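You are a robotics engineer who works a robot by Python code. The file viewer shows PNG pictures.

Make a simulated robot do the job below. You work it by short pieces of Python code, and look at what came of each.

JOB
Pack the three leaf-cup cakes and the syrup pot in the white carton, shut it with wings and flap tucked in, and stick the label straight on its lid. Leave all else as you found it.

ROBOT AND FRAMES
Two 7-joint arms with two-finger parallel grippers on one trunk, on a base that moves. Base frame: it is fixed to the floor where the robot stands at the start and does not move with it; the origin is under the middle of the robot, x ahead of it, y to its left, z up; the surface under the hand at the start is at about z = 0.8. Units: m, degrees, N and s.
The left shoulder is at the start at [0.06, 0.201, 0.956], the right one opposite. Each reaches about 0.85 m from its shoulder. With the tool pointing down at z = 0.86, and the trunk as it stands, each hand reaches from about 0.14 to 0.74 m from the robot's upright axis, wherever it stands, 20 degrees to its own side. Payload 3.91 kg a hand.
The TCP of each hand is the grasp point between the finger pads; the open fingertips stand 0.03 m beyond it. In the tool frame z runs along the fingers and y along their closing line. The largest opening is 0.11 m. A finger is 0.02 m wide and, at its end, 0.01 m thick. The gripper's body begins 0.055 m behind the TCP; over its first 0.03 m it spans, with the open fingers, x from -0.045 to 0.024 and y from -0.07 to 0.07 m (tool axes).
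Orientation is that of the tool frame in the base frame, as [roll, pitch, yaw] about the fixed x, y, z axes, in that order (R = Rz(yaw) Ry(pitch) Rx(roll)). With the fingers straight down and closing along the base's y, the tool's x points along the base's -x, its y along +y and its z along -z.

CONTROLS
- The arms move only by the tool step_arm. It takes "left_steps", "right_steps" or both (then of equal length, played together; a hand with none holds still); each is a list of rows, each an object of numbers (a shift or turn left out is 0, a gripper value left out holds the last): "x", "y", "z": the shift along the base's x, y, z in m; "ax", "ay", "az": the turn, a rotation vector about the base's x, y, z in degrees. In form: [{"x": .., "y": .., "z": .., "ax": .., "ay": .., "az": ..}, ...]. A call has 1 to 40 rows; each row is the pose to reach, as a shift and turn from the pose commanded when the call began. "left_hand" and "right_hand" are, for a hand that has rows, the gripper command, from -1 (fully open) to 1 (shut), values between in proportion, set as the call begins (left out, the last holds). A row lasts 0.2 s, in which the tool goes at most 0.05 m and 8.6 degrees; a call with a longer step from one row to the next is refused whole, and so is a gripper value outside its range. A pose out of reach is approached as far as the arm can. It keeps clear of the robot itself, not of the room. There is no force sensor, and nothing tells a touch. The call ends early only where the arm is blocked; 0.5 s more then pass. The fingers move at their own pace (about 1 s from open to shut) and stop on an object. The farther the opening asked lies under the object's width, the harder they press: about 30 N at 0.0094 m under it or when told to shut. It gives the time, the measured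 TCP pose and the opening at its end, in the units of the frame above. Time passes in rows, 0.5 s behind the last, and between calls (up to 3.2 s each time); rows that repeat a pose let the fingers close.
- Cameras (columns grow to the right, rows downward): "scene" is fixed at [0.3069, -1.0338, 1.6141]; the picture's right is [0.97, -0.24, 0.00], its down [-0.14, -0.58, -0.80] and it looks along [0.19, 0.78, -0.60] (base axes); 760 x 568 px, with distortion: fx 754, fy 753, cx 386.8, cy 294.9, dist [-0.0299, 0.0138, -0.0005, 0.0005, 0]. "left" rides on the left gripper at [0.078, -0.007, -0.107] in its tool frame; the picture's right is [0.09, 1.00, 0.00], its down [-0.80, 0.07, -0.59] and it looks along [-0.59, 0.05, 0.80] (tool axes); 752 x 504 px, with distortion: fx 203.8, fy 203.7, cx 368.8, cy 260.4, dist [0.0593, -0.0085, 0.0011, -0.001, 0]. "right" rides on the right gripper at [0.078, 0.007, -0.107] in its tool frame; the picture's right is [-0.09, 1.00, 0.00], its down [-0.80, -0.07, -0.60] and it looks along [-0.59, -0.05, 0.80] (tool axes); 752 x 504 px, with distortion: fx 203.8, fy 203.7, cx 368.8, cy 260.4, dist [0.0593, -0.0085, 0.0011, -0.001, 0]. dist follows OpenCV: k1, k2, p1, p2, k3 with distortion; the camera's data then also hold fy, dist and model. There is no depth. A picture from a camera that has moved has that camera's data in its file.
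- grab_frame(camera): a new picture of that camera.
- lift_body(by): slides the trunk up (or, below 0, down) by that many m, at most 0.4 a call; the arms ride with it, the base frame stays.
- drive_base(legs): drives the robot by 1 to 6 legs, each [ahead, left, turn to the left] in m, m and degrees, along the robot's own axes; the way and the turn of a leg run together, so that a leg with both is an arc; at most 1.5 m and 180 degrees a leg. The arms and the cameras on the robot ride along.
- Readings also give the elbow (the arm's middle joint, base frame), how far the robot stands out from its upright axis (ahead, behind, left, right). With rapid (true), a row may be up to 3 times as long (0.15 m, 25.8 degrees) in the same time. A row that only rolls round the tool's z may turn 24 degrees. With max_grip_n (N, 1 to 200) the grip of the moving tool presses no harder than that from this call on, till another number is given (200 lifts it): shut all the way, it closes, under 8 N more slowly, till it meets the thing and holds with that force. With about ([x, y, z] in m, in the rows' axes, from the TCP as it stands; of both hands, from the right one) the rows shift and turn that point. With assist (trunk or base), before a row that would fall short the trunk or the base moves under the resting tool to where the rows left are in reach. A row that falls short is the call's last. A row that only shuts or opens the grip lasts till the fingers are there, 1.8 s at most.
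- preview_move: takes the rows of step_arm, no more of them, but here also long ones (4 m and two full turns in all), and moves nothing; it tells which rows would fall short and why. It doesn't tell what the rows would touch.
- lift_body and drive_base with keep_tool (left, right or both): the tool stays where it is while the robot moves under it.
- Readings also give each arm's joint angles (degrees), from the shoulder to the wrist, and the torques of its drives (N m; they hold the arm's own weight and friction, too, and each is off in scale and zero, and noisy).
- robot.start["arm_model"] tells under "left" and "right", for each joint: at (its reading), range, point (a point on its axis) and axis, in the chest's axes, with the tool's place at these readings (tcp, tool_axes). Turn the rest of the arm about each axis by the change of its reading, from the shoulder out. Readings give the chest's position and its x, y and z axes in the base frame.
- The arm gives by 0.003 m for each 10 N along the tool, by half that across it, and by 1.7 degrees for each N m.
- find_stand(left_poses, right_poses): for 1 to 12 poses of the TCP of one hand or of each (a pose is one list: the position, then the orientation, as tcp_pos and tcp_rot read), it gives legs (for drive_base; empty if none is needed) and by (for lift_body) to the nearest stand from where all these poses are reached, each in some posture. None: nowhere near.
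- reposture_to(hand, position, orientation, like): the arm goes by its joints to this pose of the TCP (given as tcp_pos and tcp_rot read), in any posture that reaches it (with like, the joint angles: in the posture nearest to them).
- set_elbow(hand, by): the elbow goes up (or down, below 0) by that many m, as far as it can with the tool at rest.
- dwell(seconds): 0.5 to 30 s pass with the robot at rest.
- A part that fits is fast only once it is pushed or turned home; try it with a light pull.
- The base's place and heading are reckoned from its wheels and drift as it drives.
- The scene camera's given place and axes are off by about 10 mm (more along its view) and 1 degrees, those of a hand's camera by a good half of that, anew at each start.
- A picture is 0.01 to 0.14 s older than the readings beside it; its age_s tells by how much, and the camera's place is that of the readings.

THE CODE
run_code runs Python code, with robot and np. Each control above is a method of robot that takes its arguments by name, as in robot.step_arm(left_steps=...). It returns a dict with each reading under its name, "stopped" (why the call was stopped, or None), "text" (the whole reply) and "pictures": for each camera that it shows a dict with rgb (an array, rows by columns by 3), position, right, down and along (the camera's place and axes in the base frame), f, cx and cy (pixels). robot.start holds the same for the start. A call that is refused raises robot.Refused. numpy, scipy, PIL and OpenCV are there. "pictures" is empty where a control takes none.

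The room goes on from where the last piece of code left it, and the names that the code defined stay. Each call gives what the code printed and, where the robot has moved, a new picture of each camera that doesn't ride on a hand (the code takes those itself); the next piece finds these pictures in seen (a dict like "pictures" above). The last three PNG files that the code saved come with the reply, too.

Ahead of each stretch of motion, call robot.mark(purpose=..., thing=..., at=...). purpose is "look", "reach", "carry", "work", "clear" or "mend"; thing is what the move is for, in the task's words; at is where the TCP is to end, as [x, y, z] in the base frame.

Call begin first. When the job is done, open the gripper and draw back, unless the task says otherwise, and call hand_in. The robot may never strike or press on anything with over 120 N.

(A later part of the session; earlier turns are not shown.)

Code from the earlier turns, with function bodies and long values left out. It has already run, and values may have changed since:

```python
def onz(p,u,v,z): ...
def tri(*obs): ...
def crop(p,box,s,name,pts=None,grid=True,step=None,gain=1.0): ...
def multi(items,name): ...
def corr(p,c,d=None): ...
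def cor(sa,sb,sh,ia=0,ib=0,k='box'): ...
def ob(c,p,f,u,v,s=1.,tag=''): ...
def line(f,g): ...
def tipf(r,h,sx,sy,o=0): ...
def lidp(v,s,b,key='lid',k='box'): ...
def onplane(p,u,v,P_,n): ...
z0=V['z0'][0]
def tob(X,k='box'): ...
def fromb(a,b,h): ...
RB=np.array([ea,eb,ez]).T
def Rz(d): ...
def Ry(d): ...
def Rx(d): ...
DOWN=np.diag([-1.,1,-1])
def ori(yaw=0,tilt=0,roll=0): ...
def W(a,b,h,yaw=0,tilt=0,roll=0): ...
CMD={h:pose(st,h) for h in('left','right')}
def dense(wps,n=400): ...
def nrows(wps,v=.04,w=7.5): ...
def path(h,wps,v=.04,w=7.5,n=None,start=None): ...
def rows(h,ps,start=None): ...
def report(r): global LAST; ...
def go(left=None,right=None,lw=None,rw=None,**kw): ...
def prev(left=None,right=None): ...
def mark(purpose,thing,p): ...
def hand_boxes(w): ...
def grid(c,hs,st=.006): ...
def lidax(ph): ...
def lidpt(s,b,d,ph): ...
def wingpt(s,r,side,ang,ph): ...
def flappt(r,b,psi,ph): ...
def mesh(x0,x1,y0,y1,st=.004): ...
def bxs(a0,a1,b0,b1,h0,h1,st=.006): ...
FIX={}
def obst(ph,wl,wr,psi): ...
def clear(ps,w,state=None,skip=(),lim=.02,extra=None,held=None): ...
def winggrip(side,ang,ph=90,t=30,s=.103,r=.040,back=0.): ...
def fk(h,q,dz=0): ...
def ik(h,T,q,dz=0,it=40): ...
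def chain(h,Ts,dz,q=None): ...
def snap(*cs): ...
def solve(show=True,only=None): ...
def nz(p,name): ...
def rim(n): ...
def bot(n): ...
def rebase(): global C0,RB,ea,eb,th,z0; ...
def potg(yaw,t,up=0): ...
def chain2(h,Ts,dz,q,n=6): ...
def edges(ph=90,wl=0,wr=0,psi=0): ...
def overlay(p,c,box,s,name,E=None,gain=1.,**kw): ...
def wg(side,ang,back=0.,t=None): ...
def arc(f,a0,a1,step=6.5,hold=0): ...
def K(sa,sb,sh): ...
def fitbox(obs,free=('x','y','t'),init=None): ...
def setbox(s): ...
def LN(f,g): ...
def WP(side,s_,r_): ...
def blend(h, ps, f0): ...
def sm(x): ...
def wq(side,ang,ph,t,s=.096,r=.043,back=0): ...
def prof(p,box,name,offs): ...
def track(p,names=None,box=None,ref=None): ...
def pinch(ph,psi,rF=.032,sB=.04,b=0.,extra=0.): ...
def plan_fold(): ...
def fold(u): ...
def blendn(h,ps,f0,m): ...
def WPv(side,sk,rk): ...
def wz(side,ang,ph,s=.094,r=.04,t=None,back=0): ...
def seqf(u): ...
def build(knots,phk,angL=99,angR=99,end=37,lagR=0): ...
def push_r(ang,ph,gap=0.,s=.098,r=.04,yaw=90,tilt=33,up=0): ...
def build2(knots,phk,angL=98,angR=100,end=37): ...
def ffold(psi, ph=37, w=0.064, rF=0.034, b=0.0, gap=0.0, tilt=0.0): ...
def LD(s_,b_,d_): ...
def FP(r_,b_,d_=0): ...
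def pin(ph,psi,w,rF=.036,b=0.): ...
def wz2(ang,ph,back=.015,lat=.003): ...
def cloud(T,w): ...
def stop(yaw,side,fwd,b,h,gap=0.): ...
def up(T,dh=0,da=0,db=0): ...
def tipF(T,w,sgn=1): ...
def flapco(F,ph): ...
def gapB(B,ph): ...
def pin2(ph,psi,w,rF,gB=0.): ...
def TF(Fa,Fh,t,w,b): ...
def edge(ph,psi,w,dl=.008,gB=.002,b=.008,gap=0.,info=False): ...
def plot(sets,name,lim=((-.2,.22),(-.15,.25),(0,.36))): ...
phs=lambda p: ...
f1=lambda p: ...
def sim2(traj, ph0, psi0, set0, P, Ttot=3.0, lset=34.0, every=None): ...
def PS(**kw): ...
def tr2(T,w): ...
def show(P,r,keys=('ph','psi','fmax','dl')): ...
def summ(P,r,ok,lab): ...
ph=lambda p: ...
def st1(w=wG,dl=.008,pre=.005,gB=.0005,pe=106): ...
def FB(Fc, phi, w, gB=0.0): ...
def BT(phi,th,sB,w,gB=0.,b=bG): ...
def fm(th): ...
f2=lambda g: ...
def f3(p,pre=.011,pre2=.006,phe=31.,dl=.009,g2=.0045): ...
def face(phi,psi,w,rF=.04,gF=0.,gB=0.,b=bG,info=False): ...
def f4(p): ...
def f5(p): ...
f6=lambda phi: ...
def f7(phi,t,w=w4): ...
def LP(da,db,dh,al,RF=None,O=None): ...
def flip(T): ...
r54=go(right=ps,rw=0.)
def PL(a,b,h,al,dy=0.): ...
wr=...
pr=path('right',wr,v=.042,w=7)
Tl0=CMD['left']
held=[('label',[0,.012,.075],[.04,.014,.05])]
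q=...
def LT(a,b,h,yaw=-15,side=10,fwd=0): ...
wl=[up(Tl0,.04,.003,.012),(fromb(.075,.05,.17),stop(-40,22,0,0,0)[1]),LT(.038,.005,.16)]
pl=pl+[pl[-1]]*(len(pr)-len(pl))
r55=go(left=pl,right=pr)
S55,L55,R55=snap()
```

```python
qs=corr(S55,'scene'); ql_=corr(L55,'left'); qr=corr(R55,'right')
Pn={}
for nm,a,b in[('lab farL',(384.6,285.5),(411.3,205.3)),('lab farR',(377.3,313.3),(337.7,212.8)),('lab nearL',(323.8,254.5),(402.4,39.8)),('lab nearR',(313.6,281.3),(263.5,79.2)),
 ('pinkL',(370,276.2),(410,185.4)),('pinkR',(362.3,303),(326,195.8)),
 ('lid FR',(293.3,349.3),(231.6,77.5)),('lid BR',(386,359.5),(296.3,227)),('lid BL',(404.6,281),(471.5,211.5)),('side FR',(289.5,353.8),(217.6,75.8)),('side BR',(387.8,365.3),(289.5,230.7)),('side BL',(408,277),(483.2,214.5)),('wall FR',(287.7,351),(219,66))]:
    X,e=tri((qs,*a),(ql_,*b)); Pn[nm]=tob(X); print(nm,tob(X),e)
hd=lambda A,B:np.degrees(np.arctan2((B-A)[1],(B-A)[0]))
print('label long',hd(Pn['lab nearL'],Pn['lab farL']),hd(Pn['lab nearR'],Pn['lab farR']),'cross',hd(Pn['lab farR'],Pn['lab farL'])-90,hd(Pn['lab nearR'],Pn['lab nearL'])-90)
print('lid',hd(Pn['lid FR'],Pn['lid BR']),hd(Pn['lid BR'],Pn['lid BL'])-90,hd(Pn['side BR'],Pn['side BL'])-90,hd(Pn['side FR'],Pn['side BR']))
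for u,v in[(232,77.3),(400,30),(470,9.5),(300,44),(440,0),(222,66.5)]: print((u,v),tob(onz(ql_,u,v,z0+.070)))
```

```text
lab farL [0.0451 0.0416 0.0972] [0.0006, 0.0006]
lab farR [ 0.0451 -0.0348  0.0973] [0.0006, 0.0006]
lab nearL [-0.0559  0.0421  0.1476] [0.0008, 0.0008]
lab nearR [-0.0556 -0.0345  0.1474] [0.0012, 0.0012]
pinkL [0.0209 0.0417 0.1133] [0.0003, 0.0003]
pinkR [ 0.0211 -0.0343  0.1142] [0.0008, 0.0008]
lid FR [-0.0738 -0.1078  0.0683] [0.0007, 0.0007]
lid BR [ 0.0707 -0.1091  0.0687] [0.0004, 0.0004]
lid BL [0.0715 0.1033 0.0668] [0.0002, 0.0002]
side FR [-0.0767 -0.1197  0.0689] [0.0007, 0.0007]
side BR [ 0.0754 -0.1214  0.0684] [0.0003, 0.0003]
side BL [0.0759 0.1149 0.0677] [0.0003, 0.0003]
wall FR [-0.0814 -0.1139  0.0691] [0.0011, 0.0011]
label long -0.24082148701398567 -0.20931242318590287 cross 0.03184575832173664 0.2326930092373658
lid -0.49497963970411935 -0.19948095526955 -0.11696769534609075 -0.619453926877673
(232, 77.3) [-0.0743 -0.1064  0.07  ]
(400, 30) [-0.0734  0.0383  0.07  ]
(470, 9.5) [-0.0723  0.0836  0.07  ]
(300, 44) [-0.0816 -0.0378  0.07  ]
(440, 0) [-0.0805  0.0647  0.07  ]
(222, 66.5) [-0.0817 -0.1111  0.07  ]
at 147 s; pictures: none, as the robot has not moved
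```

```python
bc=-.0028; bl=-.0064-.0005
def PP(a,h,al=15): return PL(a,bl,h,al,-.3)
pr=path('right',[PP(-.031,.128),PP(-.0295,.116),PP(-.0345,.101),PP(-.039,.0862)],v=.011,w=4)
pl=path('left',[LT(.039,bc,.13,-15,5),LT(.039,bc,.092,-15,2),LT(.039,bc,.0665,-15,2)],n=len(pr)+3)
pl+= [pl[-1]]
for i in range(len(pl)):
    T=pr[min(i,len(pr)-1)]; print(tob(T[0]+.03*T[1][:,2]),tob(pl[i][0]+.03*pl[i][1][:,2]))
clear([pr[-1]],0.008,skip=('flap','wl','wr'),extra={'lh':cloud(pl[-1],0)},lim=.06); clear([pl[-1]],0,skip=('flap','wl','wr','lid','walls'),lim=.05)
prev(left=pl,right=pr)
```

```text
[-0.0374 -0.0022  0.1418] [0.0382 0.0033 0.1558]
[-0.0329 -0.0059  0.1341] [0.0386 0.0001 0.1468]
[-0.0303 -0.0069  0.1243] [ 0.0389 -0.0023  0.137 ]
[-0.0296 -0.0069  0.1141] [ 0.039  -0.0029  0.1268]
[-0.0331 -0.0069  0.1045] [ 0.039  -0.0031  0.1165]
[-0.0364 -0.0069  0.0948] [ 0.039  -0.0031  0.1063]
[-0.0383 -0.0069  0.0886] [ 0.039  -0.0029  0.096 ]
[-0.039  -0.0069  0.0862] [ 0.039  -0.0028  0.0858]
[-0.039  -0.0069  0.0862] [ 0.039  -0.0028  0.0755]
[-0.039  -0.0069  0.0862] [ 0.039  -0.0028  0.069 ]
[-0.039  -0.0069  0.0862] [ 0.039  -0.0028  0.0665]
[-0.039  -0.0069  0.0862] [ 0.039  -0.0028  0.0665]
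clear [((0.0035, 0), ('tip', 'lid')), ((0.0049, 0), ('fing', 'lid')), ((0.0057, 0), ('fing', 'walls')), ((0.0107, 0), ('tip', 'walls')), ((0.0332, 0), ('body', 'lh')), ((0.0406, 0), ('body', 'table')), ((0.0548, 0), ('body', 'walls')), ((0.0578, 0), ('body', 'lid')), ((0.0597, 0), ('back', 'walls'))]
clear []
every row is in reach
at 147 s; pictures: scene
```

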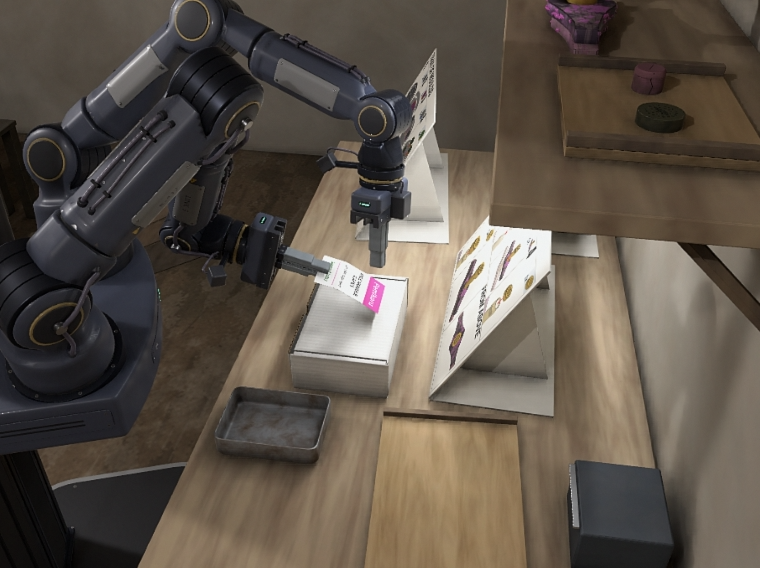

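```python
mark('carry','label',pr[-1][0])
r56=go(left=pl,right=pr)
print(r55['left_joint torques'],r56['left_joint torques'],r56['right_joint torques'])
S56,L56,R56=snap()
crop(S56,(250,250,430,410),7,'m56.png'); multi([(L56,(180,0,560,300),3),(R56,(280,60,480,300),3)],'m56b.png')
```

```text
t 149.7 stopped None
left box [0.0386 0.     0.0989] err [-0.0004  0.0018  0.0025] ang 0.2 w 0.0001 [-29.1, 65.6, 3.6, 64.0, -20.8, 62.3, 5.8]
right box [-0.0661 -0.0056  0.0926] err [ 0.0018  0.0011 -0.0013] ang 0.2 w 0.0003 [-30.9, 70.2, 10.7, 123.6, 61.3, -98.6, -101.8]
[-4.72, -16.12, 4.6, -4.12, 0.3, 0.02, -0.14] [-4.05, -13.38, 2.72, -2.78, 0.1, -0.19, -0.14] [-3.99, -10.5, 1.86, 0.29, -0.28, -0.84, 0.01]
at 150 s; pictures: scene, m56.png, m56b.png
```

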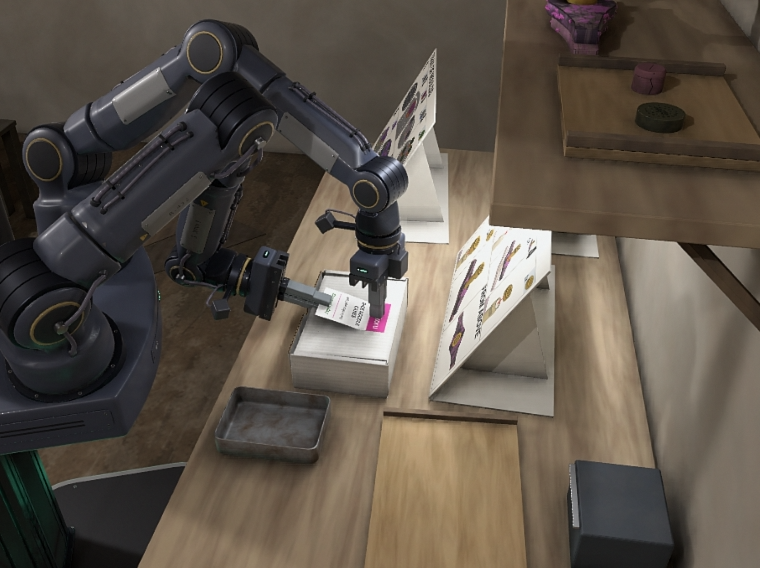

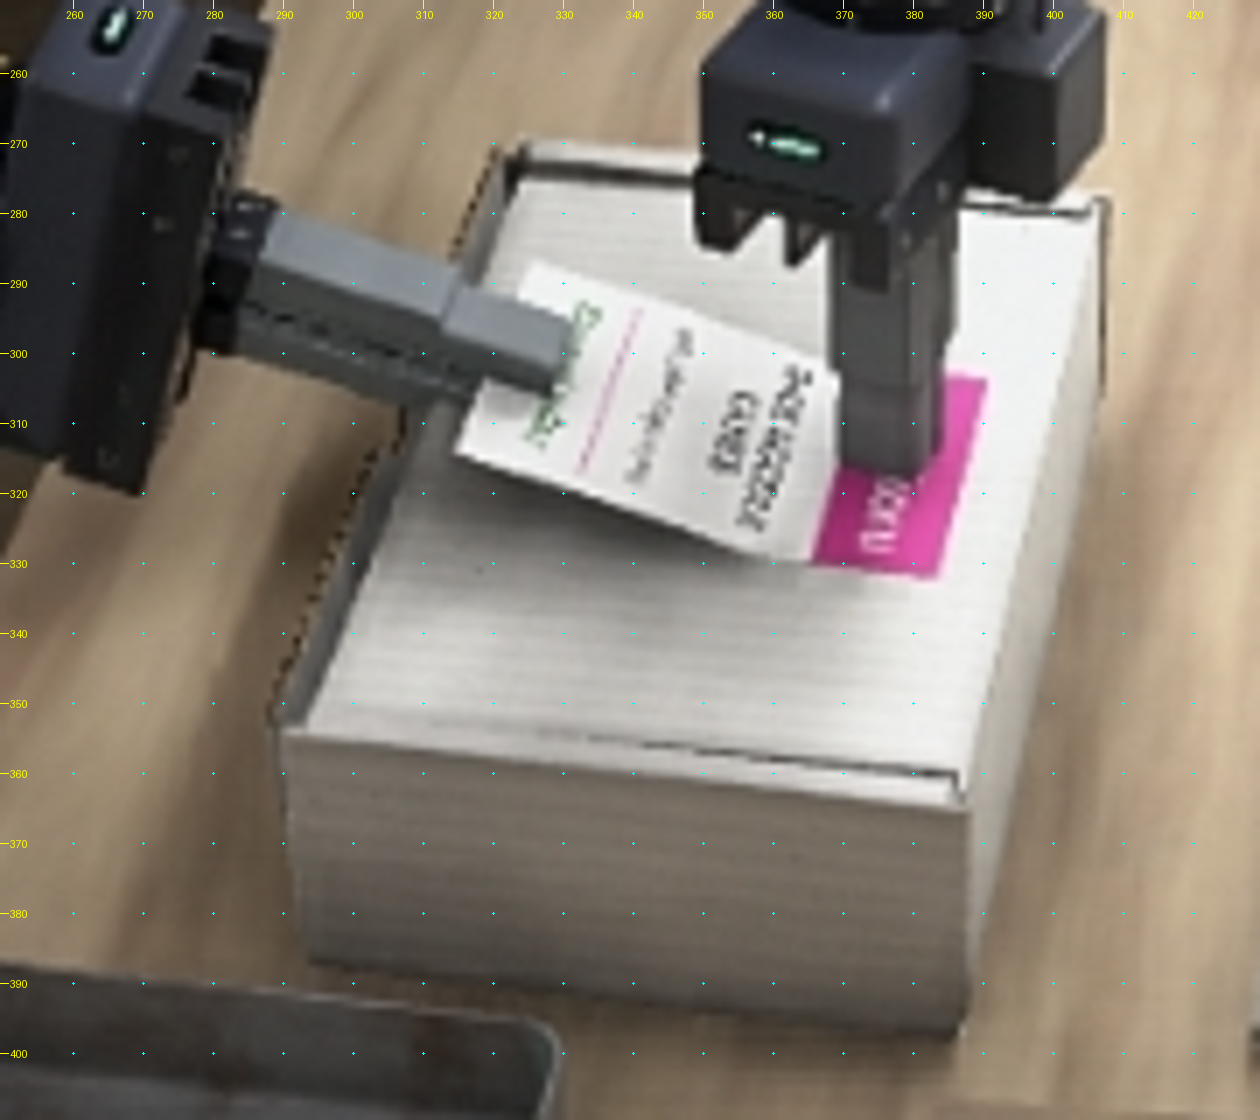

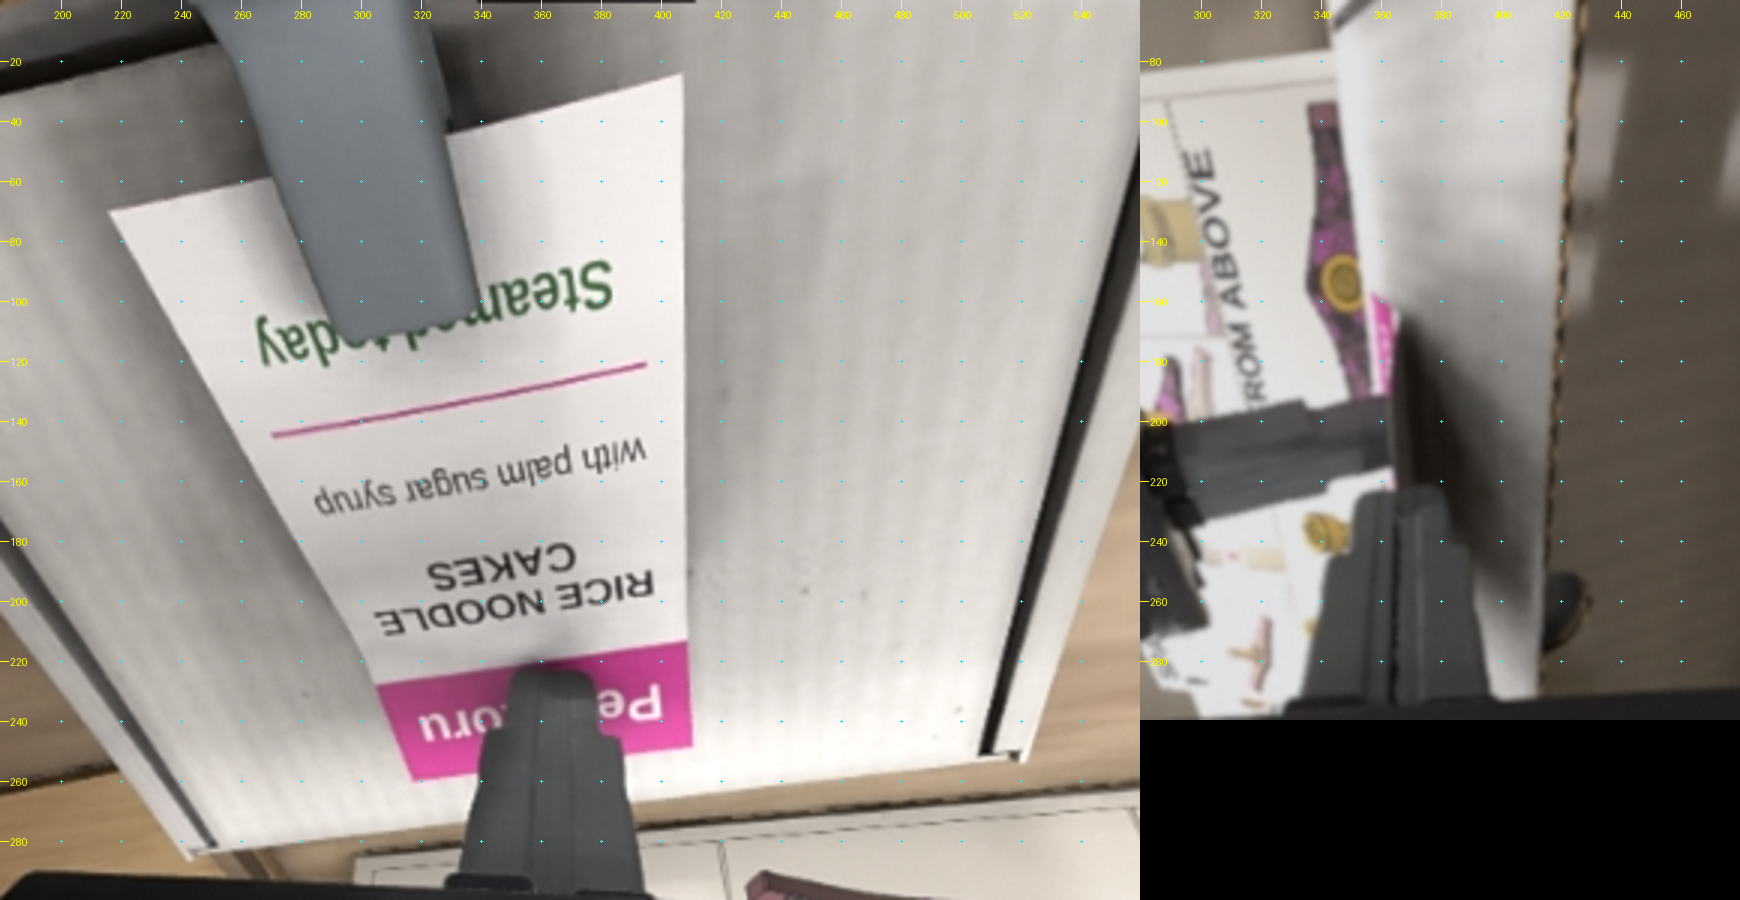

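```python
T0=CMD['right']
Tpre=PL(-.100,-.026,.053,24,-.3)
ps=[up(T0,.002)]*3+path('right',[PP(-.058,.0895),PP(-.085,.090,17),PL(-.103,-.014,.076,21,-.3),Tpre],v=.02,w=4,start=up(T0,.002))
for T in ps: print(tob(T[0]+.03*T[1][:,2]))
wallX=np.array([[-.083,b,h] for b in np.linspace(-.11,.11,40) for h in(.069,.06)])
clear(ps,.008,skip=('flap','wl','wr'),extra={'fw':wallX},lim=.03); prev(right=ps)
mark('clear','label',ps[-1][0])
r57=go(right=ps,rw=.008)
S57,L57,R57=snap()
crop(S57,(250,250,430,410),7,'m57.png'); multi([(L57,(180,0,560,300),3),(R57,(280,60,480,300),3)],'m57b.png')
```

```text
[-0.039  -0.0069  0.0882]
[-0.039  -0.0069  0.0882]
[-0.039  -0.0069  0.0882]
[-0.0471 -0.0069  0.0888]
[-0.0642 -0.0066  0.0897]
[-0.0823 -0.0061  0.0901]
[-0.0982 -0.0121  0.0831]
[-0.1027 -0.0174  0.0667]
[-0.1008 -0.0236  0.0567]
[-0.1   -0.026  0.053]
clear [((0.0055, 2), ('tip', 'lid')), ((0.0069, 0), ('fing', 'lid')), ((0.0075, 4), ('tip', 'walls')), ((0.0076, 2), ('fing', 'walls')), ((0.0083, 5), ('tip', 'fw')), ((0.0094, 3), ('fing', 'fw'))]
every row is in reach
t 152.8 stopped None
left box [ 0.0396 -0.0003  0.0987] err [0.0006 0.0014 0.0023] ang 0.2 w 0.0001 [-29.0, 65.6, 3.6, 64.1, -20.8, 62.1, 5.8]
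right box [-0.1285 -0.0271  0.0663] err [-0.0011 -0.0012  0.0011] ang 0.2 w 0.008 [-36.1, 73.0, 14.0, 129.2, 70.1, -94.7, -93.8]
at 153 s; pictures: scene, m57.png, m57b.png
```

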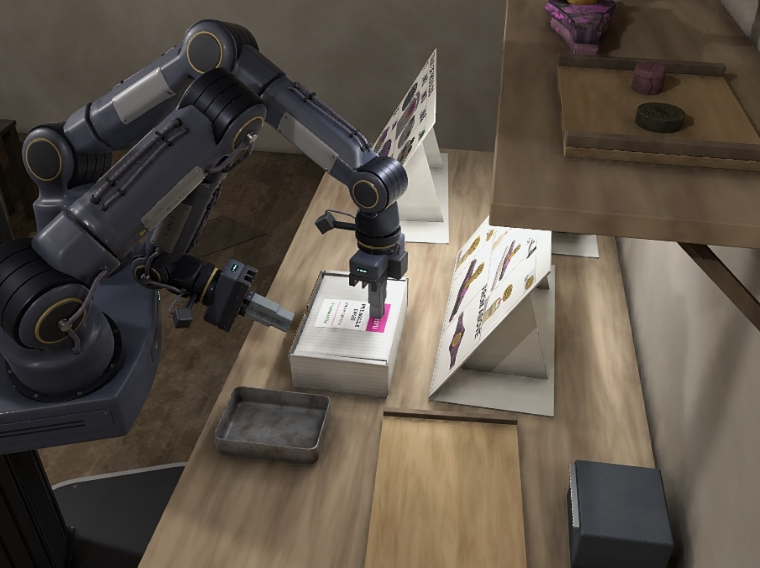

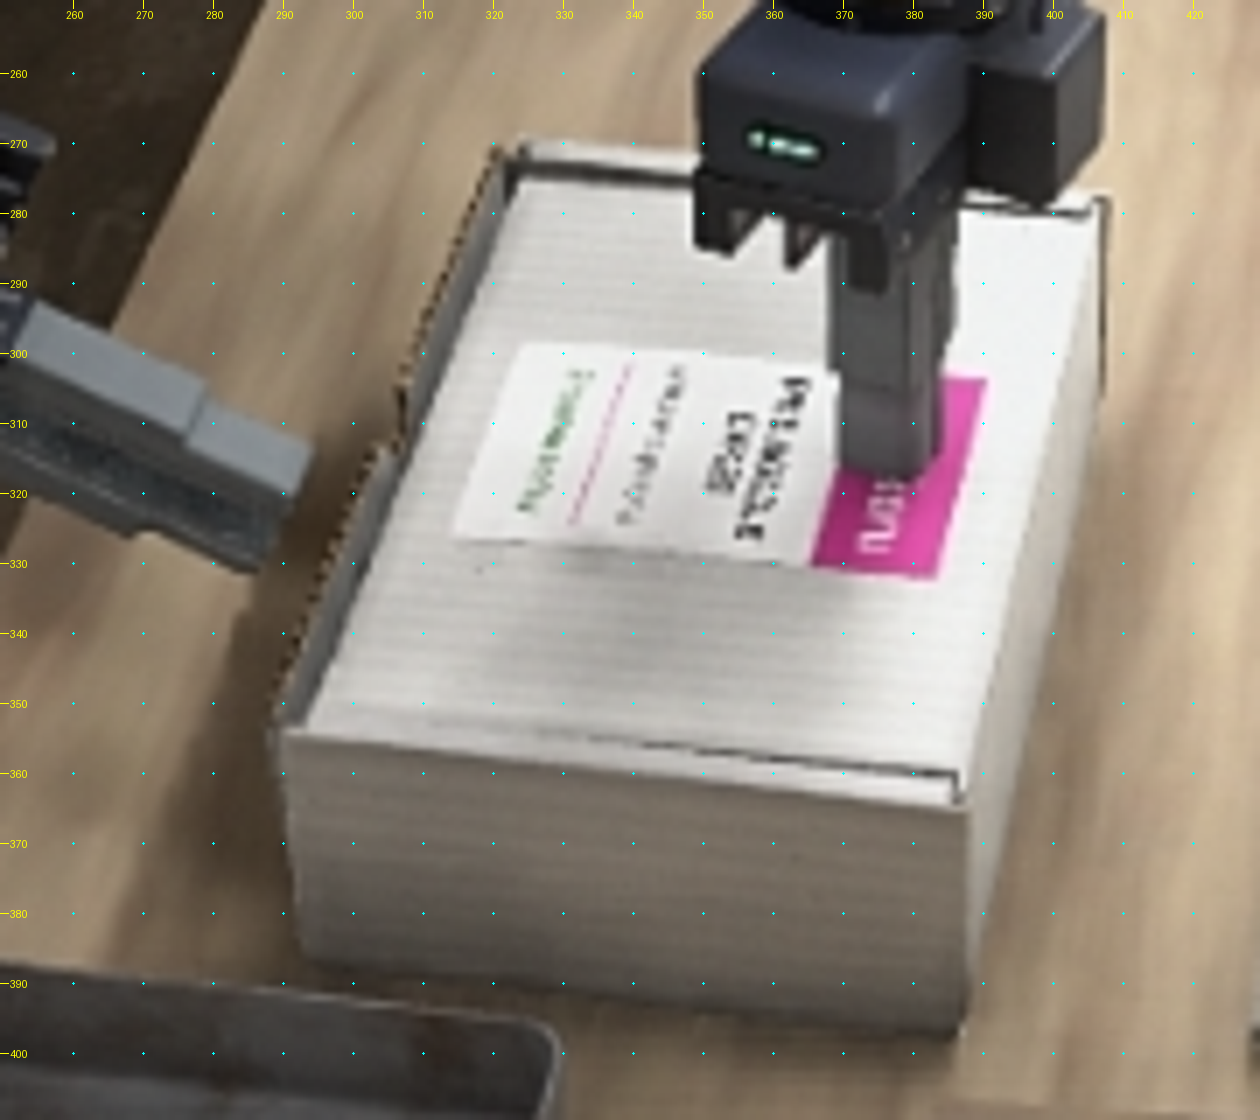

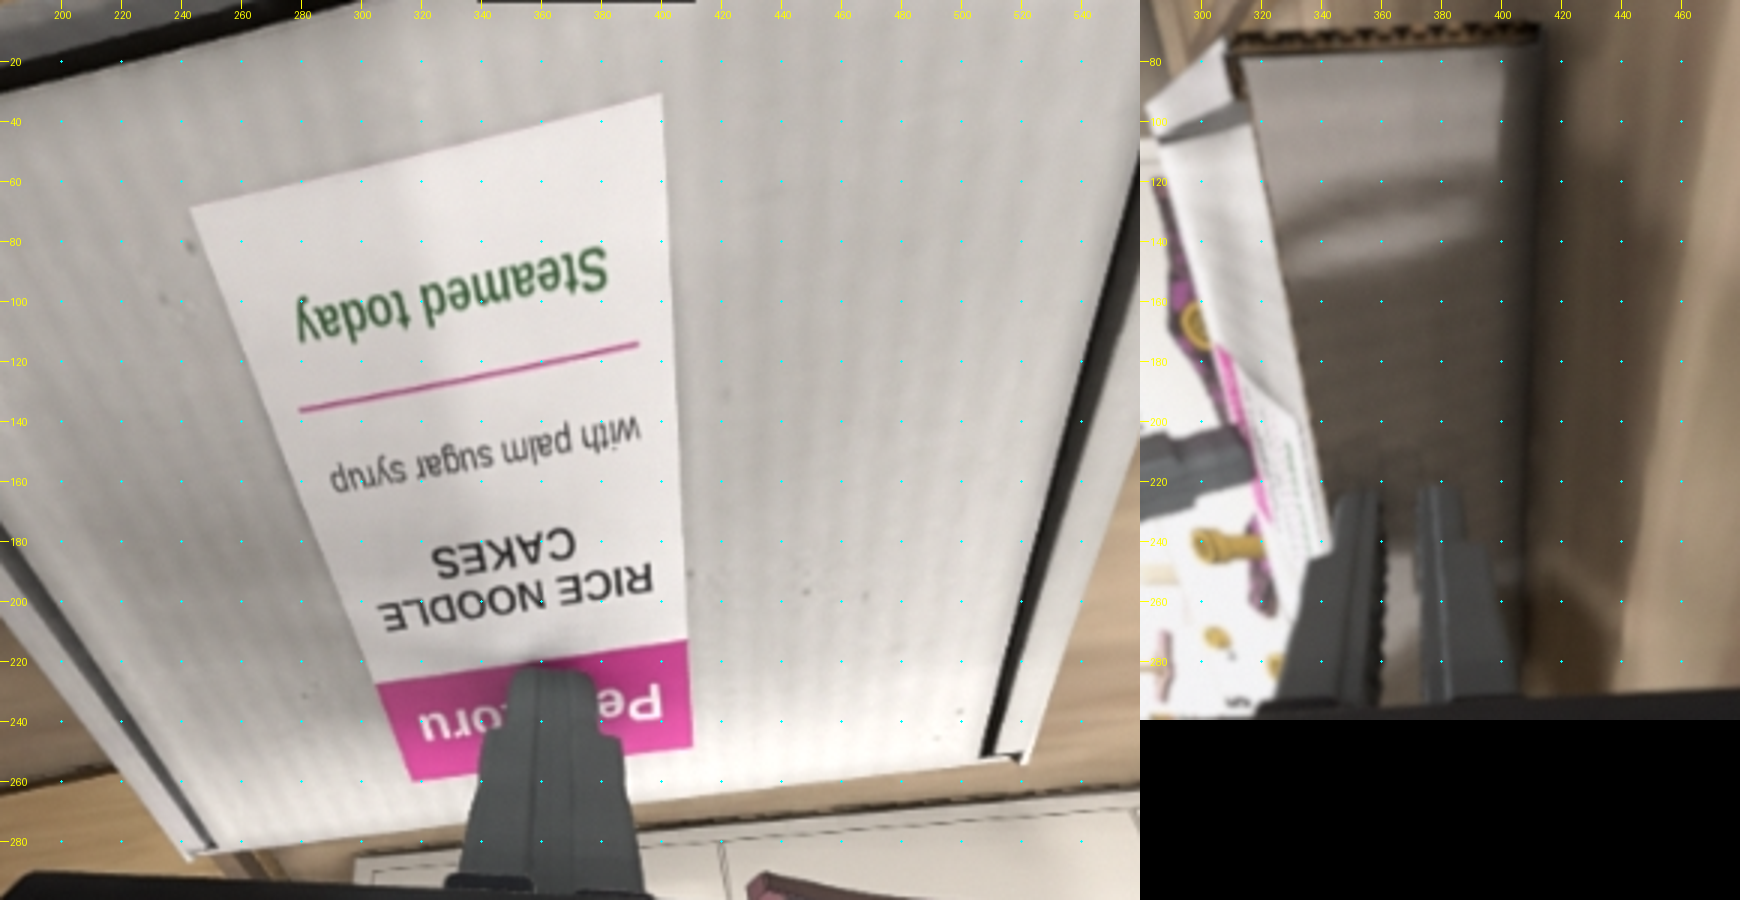

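```python
ps=path('right',[PL(-.09,-.026,.050,24,-.3),PL(-.079,-.026,.0495,24,-.3)],v=.007,w=4)
mark('work','front wall of the carton',ps[-1][0])
r58=go(right=ps)
print(r57['right_joint torques'],r58['right_joint torques'],r58['left_joint torques'])
S58,L58,R58=snap()
multi([(S57,(270,260,340,400),7),(S58,(270,260,340,400),7),(S58,(370,340,410,410),7)],'m58.png'); multi([(L57,(60,0,360,120),3),(L58,(60,0,360,120),3)],'m58b.png')
```

```text
t 154.1 stopped None
left box [ 0.0405 -0.0007  0.0995] err [0.0015 0.001  0.0031] ang 0.3 w 0.0001 [-29.0, 65.7, 3.6, 64.1, -20.9, 61.9, 5.8]
right box [-0.1081 -0.0259  0.0614] err [-0.0017 -0.     -0.0003] ang 0.2 w 0.0078 [-34.1, 71.9, 11.4, 128.4, 66.7, -92.5, -95.4]
[-3.3, -10.36, 1.42, 0.92, -0.22, -0.79, 0.0] [-2.33, -10.99, 0.37, 0.32, -0.36, -0.95, 0.02] [-4.33, -14.28, 3.41, -2.08, 0.27, 0.48, -0.11]
at 154 s; pictures: scene, m58.png, m58b.png
```

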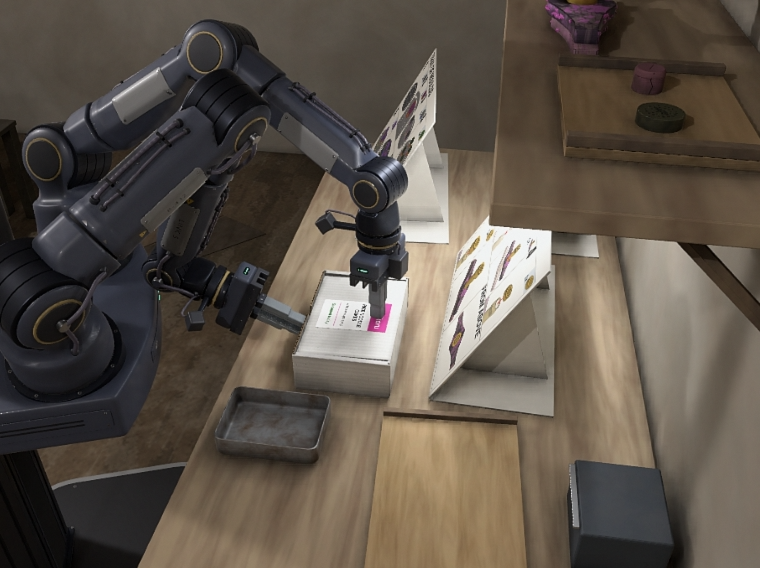

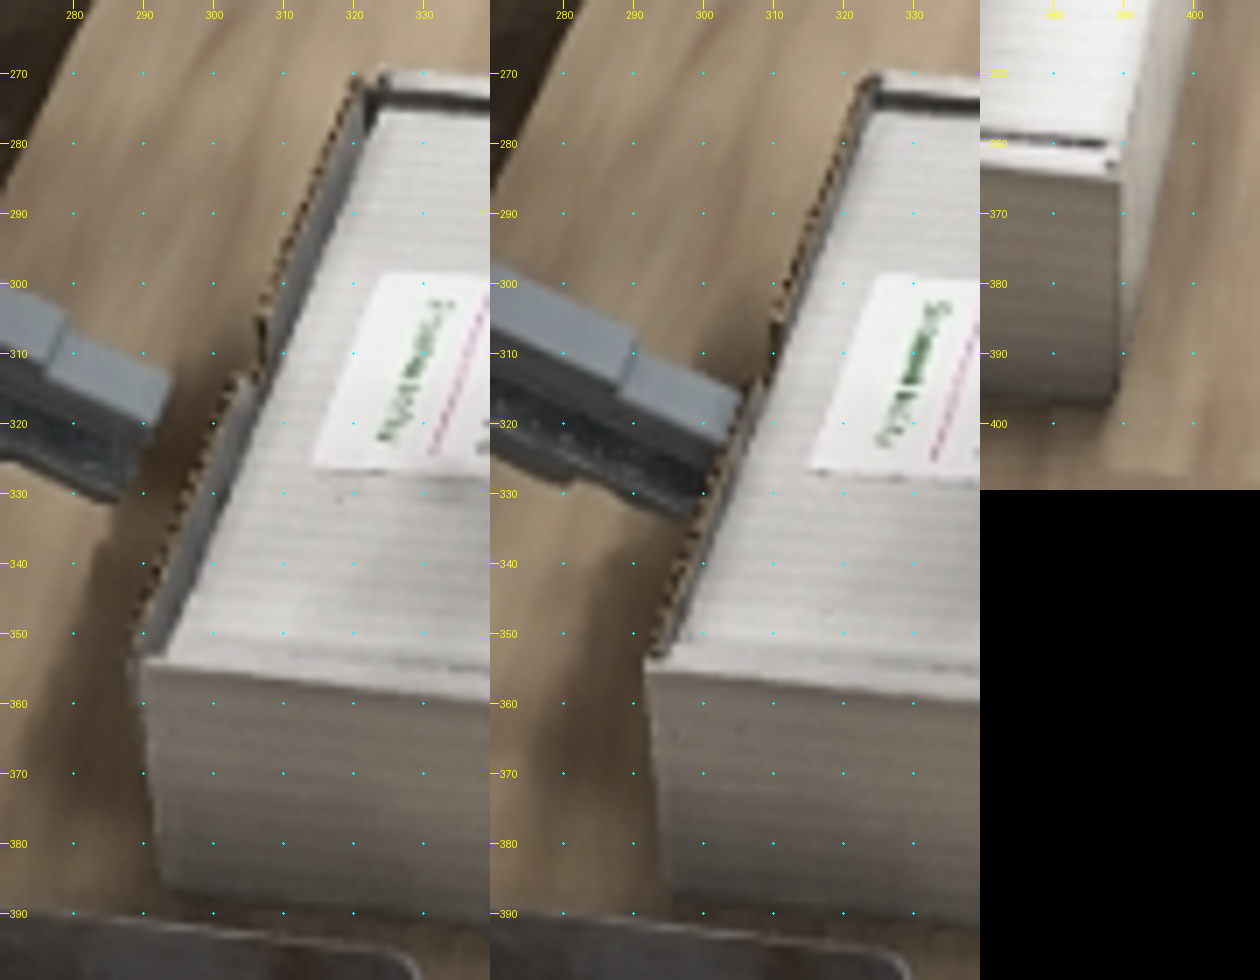

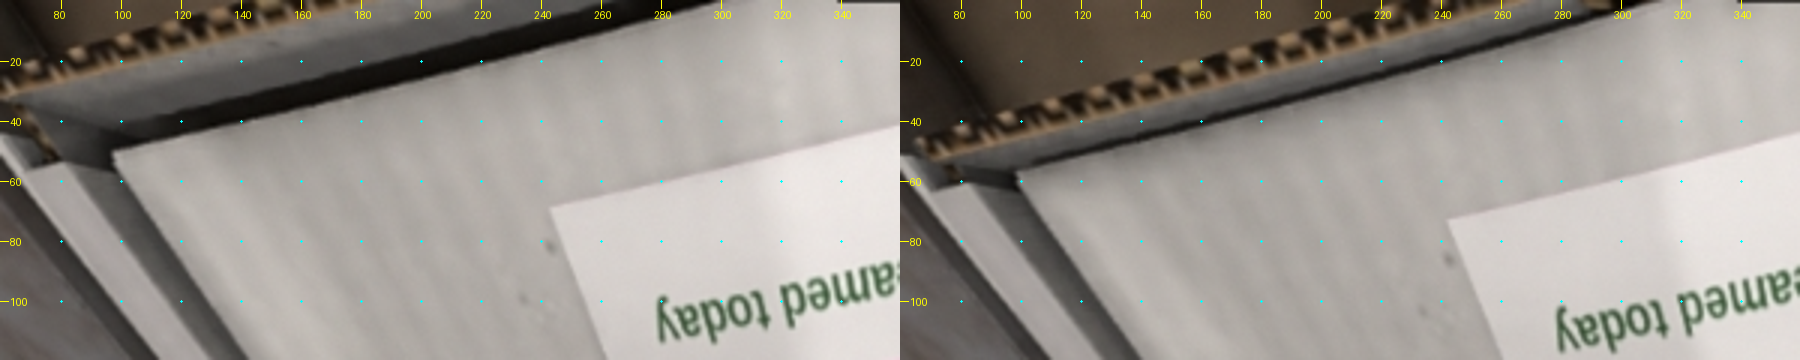

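```python
bc=-.0025
Lq=lambda a,h:LT(a,bc,h,-15,1)
pl=[Lq(.039,.073),Lq(.032,.080),Lq(.016,.082),Lq(.004,.077),Lq(.001,.069),Lq(.001,.0648),Lq(.001,.0648),Lq(.001,.0648),
    Lq(.001,.072),Lq(-.006,.079),Lq(-.022,.081),Lq(-.035,.076),Lq(-.038,.068),Lq(-.038,.0637),Lq(-.038,.0637)]
pr=path('right',[PL(-.10,-.03,.056,24,-.3),PL(-.12,-.04,.068,26,-.3)],v=.012,w=4)
clear([pr[-1]],.008,skip=('flap','wl','wr'),extra={'lh':cloud(pl[-1],0)},lim=.06)
prev(left=pl,right=pr)
mark('work','label',pl[-1][0])
r59=go(left=pl,right=pr)
print(r59['left_joint torques'])
S59,L59,R59=snap()
crop(S59,(250,250,430,410),7,'m59.png'); multi([(L59,(130,0,600,320),2),(R59,(260,60,460,300),4)],'m59b.png')
```

```text
clear [((0.031, 0), ('body', 'lh')), ((0.0408, 0), ('tip', 'walls')), ((0.0438, 0), ('tip', 'lid')), ((0.0555, 0), ('tip', 'table'))]
every row is in reach
t 157.3 stopped None
left box [-0.039  -0.0003  0.0961] err [-0.001   0.0017  0.0025] ang 0.3 w 0.0001 [-31.7, 55.5, 1.9, 86.2, -22.2, 51.2, 12.1]
right box [-0.1472 -0.0416  0.0811] err [-0.0002 -0.0018 -0.    ] ang 0.2 w 0.0082 [-37.0, 70.0, 17.7, 133.9, 74.0, -95.3, -92.4]
[-3.97, -11.85, 3.17, -1.96, 0.14, -0.12, -0.1]
at 157 s; pictures: scene, m59.png, m59b.png
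```

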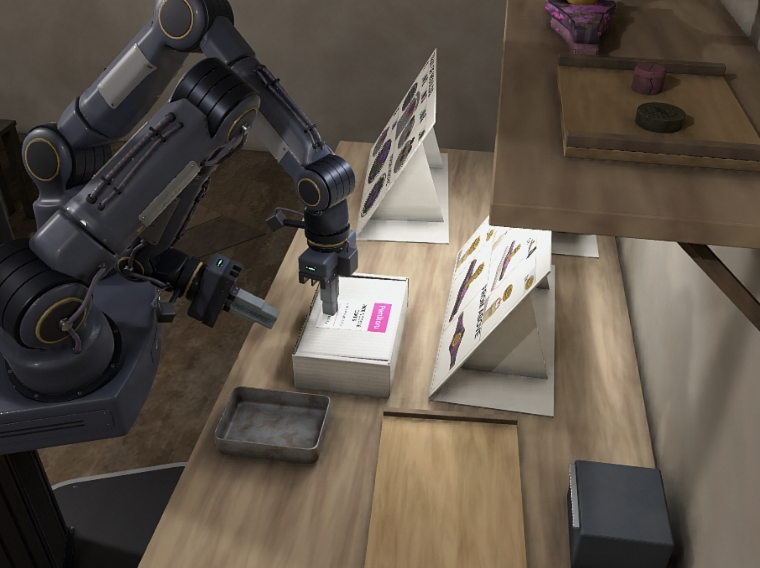

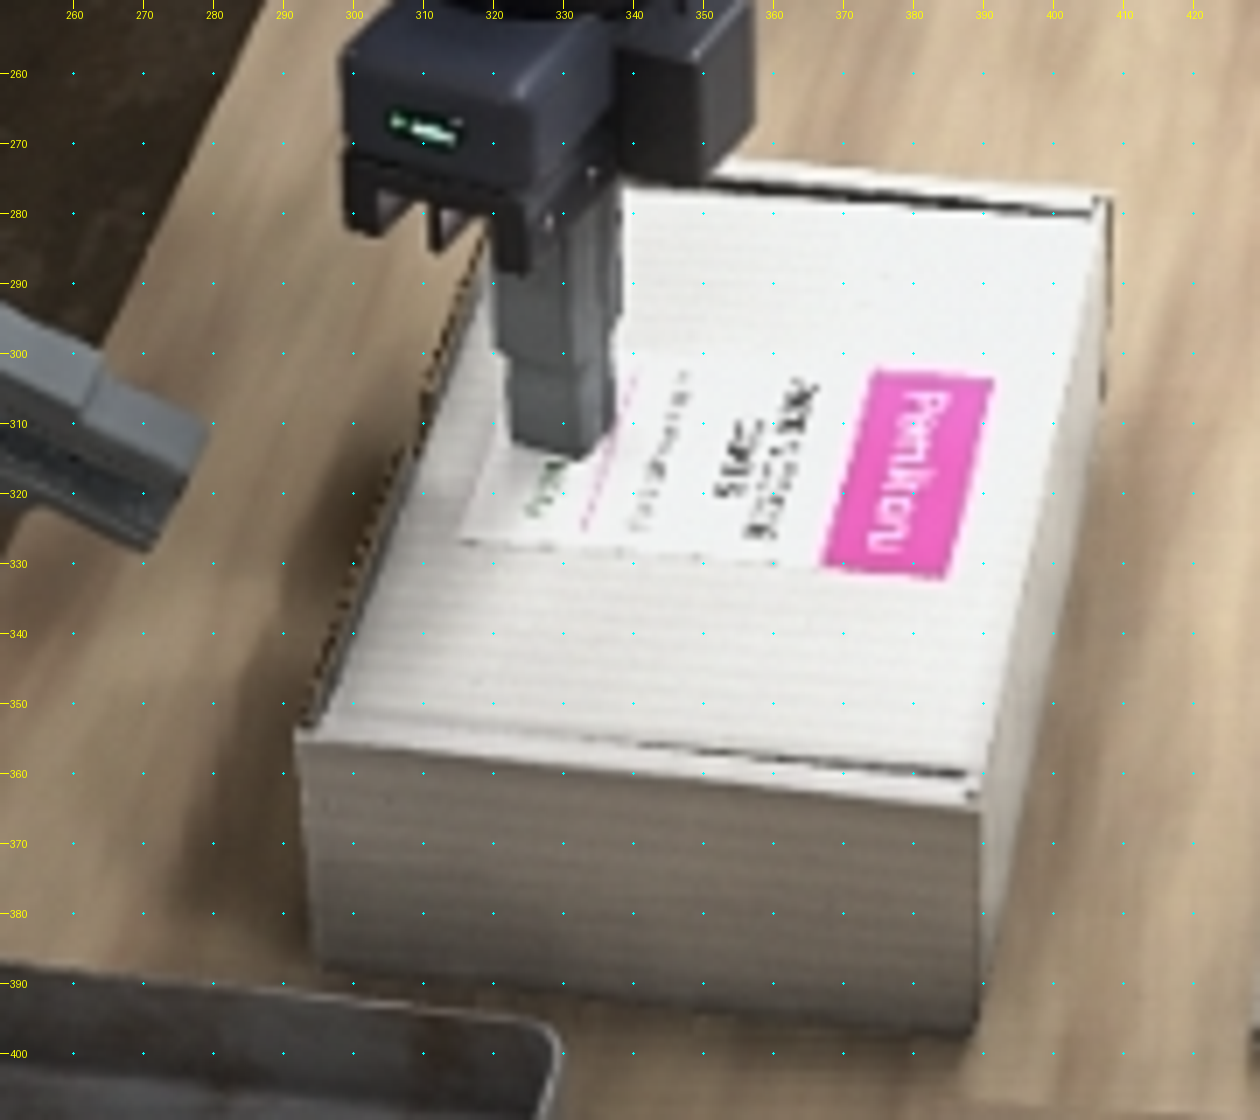

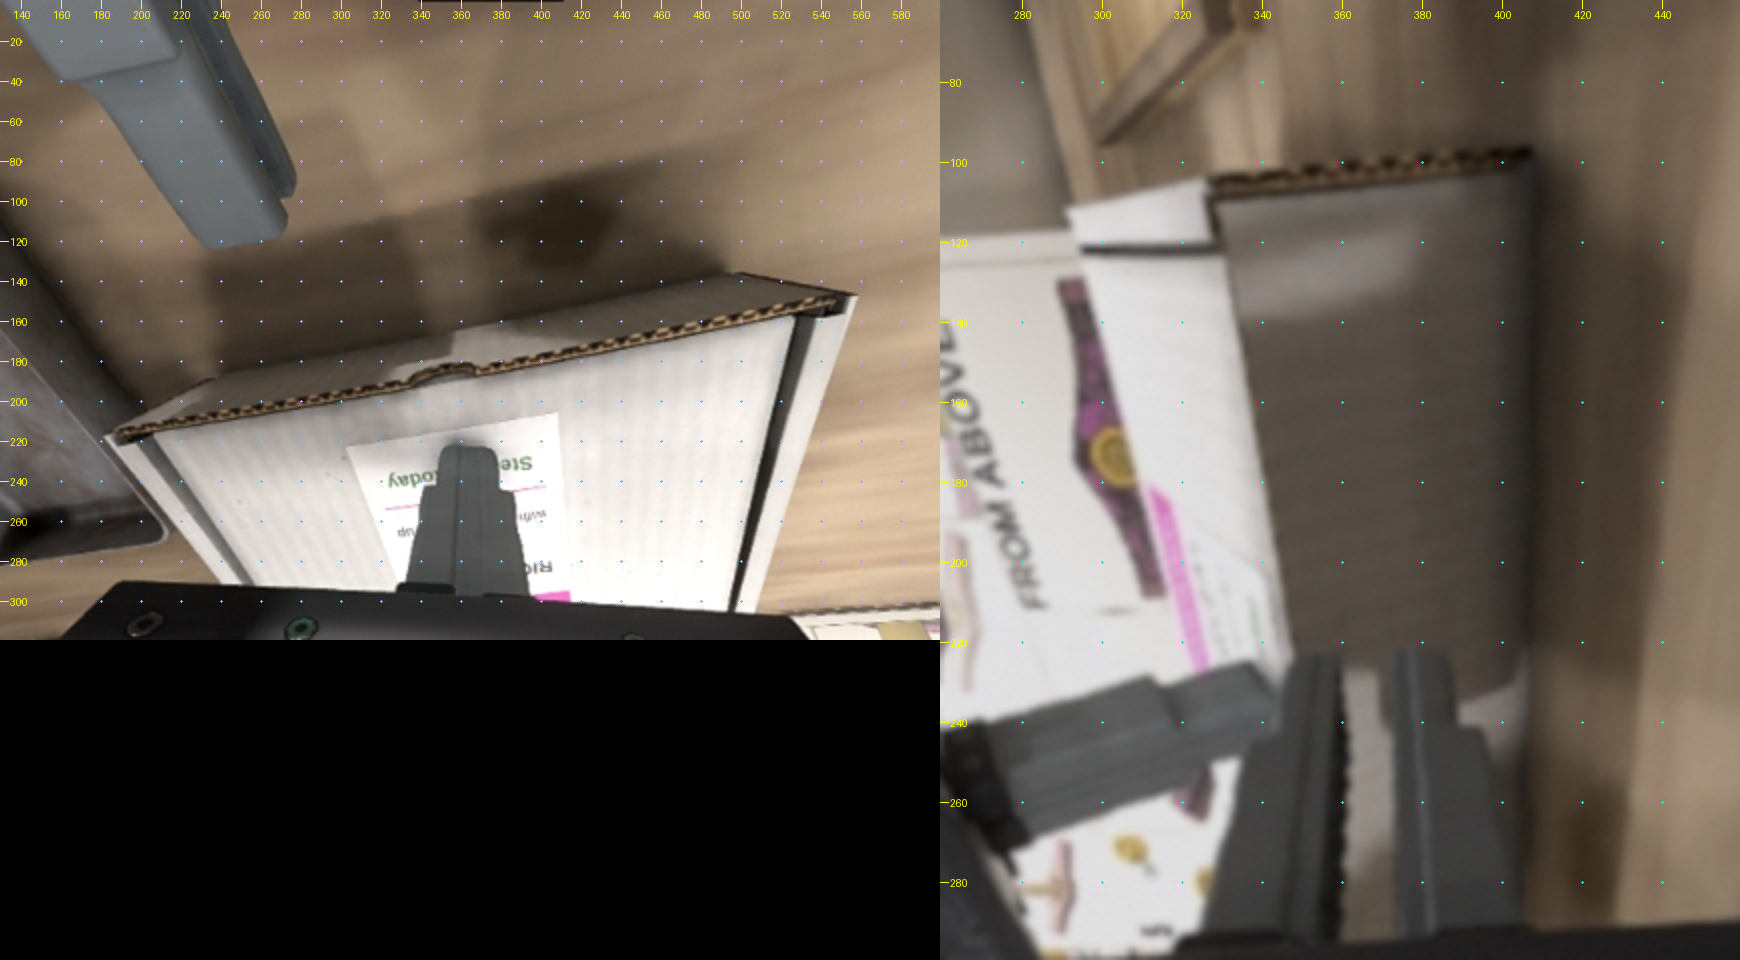

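```python
pl=path('left',[Lq(-.038,.10),LT(-.025,.04,.17,-15,4),LT(-.005,.11,.22,-12,6)],v=.035,w=6)
pr=path('right',[PL(-.122,-.048,.11,28,-.3),PL(-.115,-.075,.21,38,-.3)],n=len(pl))
for a,b in zip(pl,pr):
    print(tob(a[0]),tob(b[0]),end=' '); clear([b],.09,skip=('flap','wl','wr'),extra={'lh':cloud(a,.09)},lim=.04)
clear(pl[2:],.09,lim=.05)
chain2('right',[('end',pr[-1])],.11,r59['right_joint angles'])
prev(left=pl,right=pr)
```

```text
[-0.038  -0.002   0.1089] [-0.1477 -0.0417  0.0919] clear [((0.0293, 0), ('tip', 'table')), ((0.0332, 0), ('tip', 'lh')), ((0.035, 0), ('body', 'lh')), ((0.0359, 0), ('fing', 'table'))]
[-0.0376 -0.0005  0.1407] [-0.1487 -0.046   0.1144] clear [((0.0337, 0), ('tip', 'lh'))]
[-0.0329  0.0152  0.1699] [-0.1476 -0.0506  0.1382] clear [((0.0361, 0), ('tip', 'lh'))]
[-0.0265  0.0371  0.1947] [-0.1458 -0.0559  0.1618] clear []
[-0.0196  0.0609  0.2175] [-0.1437 -0.0618  0.1852] clear []
[-0.0121  0.0876  0.2365] [-0.1412 -0.0684  0.2083] clear []
[-0.007   0.106   0.2465] [-0.1394 -0.0731  0.223 ] clear []
[-0.005   0.1131  0.2498] [-0.1386 -0.0749  0.2285] clear []
clear []
   right end e0.000 [ -34   22   24  139   98  -72 -133] margin 11 elbow [-0.24 -0.28  0.58]
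every row is in reach
at 157 s; pictures: scene
```

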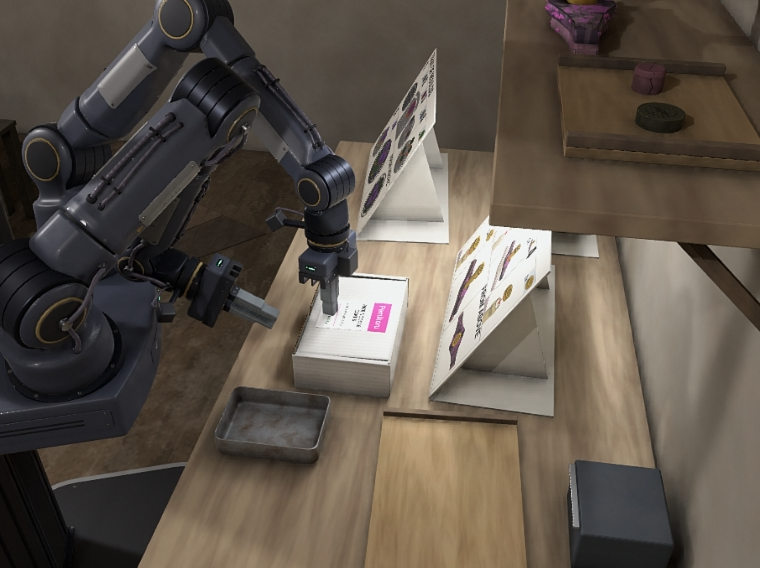

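```python
mark('clear','carton',pl[-1][0])
r60=go(left=pl,right=pr,lw=.09,rw=.09)
S60,L60,R60=snap()
crop(S60,(260,250,430,410),7,'m60.png'); crop(L60,(150,60,480,300),4,'m60b.png'); crop(R60,(300,60,600,300),4,'m60c.png')
```

```text
t 159.5 stopped None
left box [-0.0071  0.1146  0.2508] err [-0.0021  0.0015  0.001 ] ang 0.3 w 0.0901 [-20.7, 42.7, 4.5, 69.7, -15.8, 76.5, -4.2]
right box [-0.1387 -0.074   0.2291] err [-0.0001  0.0009  0.0007] ang 0.5 w 0.0905 [-24.2, 23.1, 36.4, 138.9, 97.4, -76.5, -133.4]
at 160 s; pictures: scene, m60.png, m60b.png, m60c.png
```

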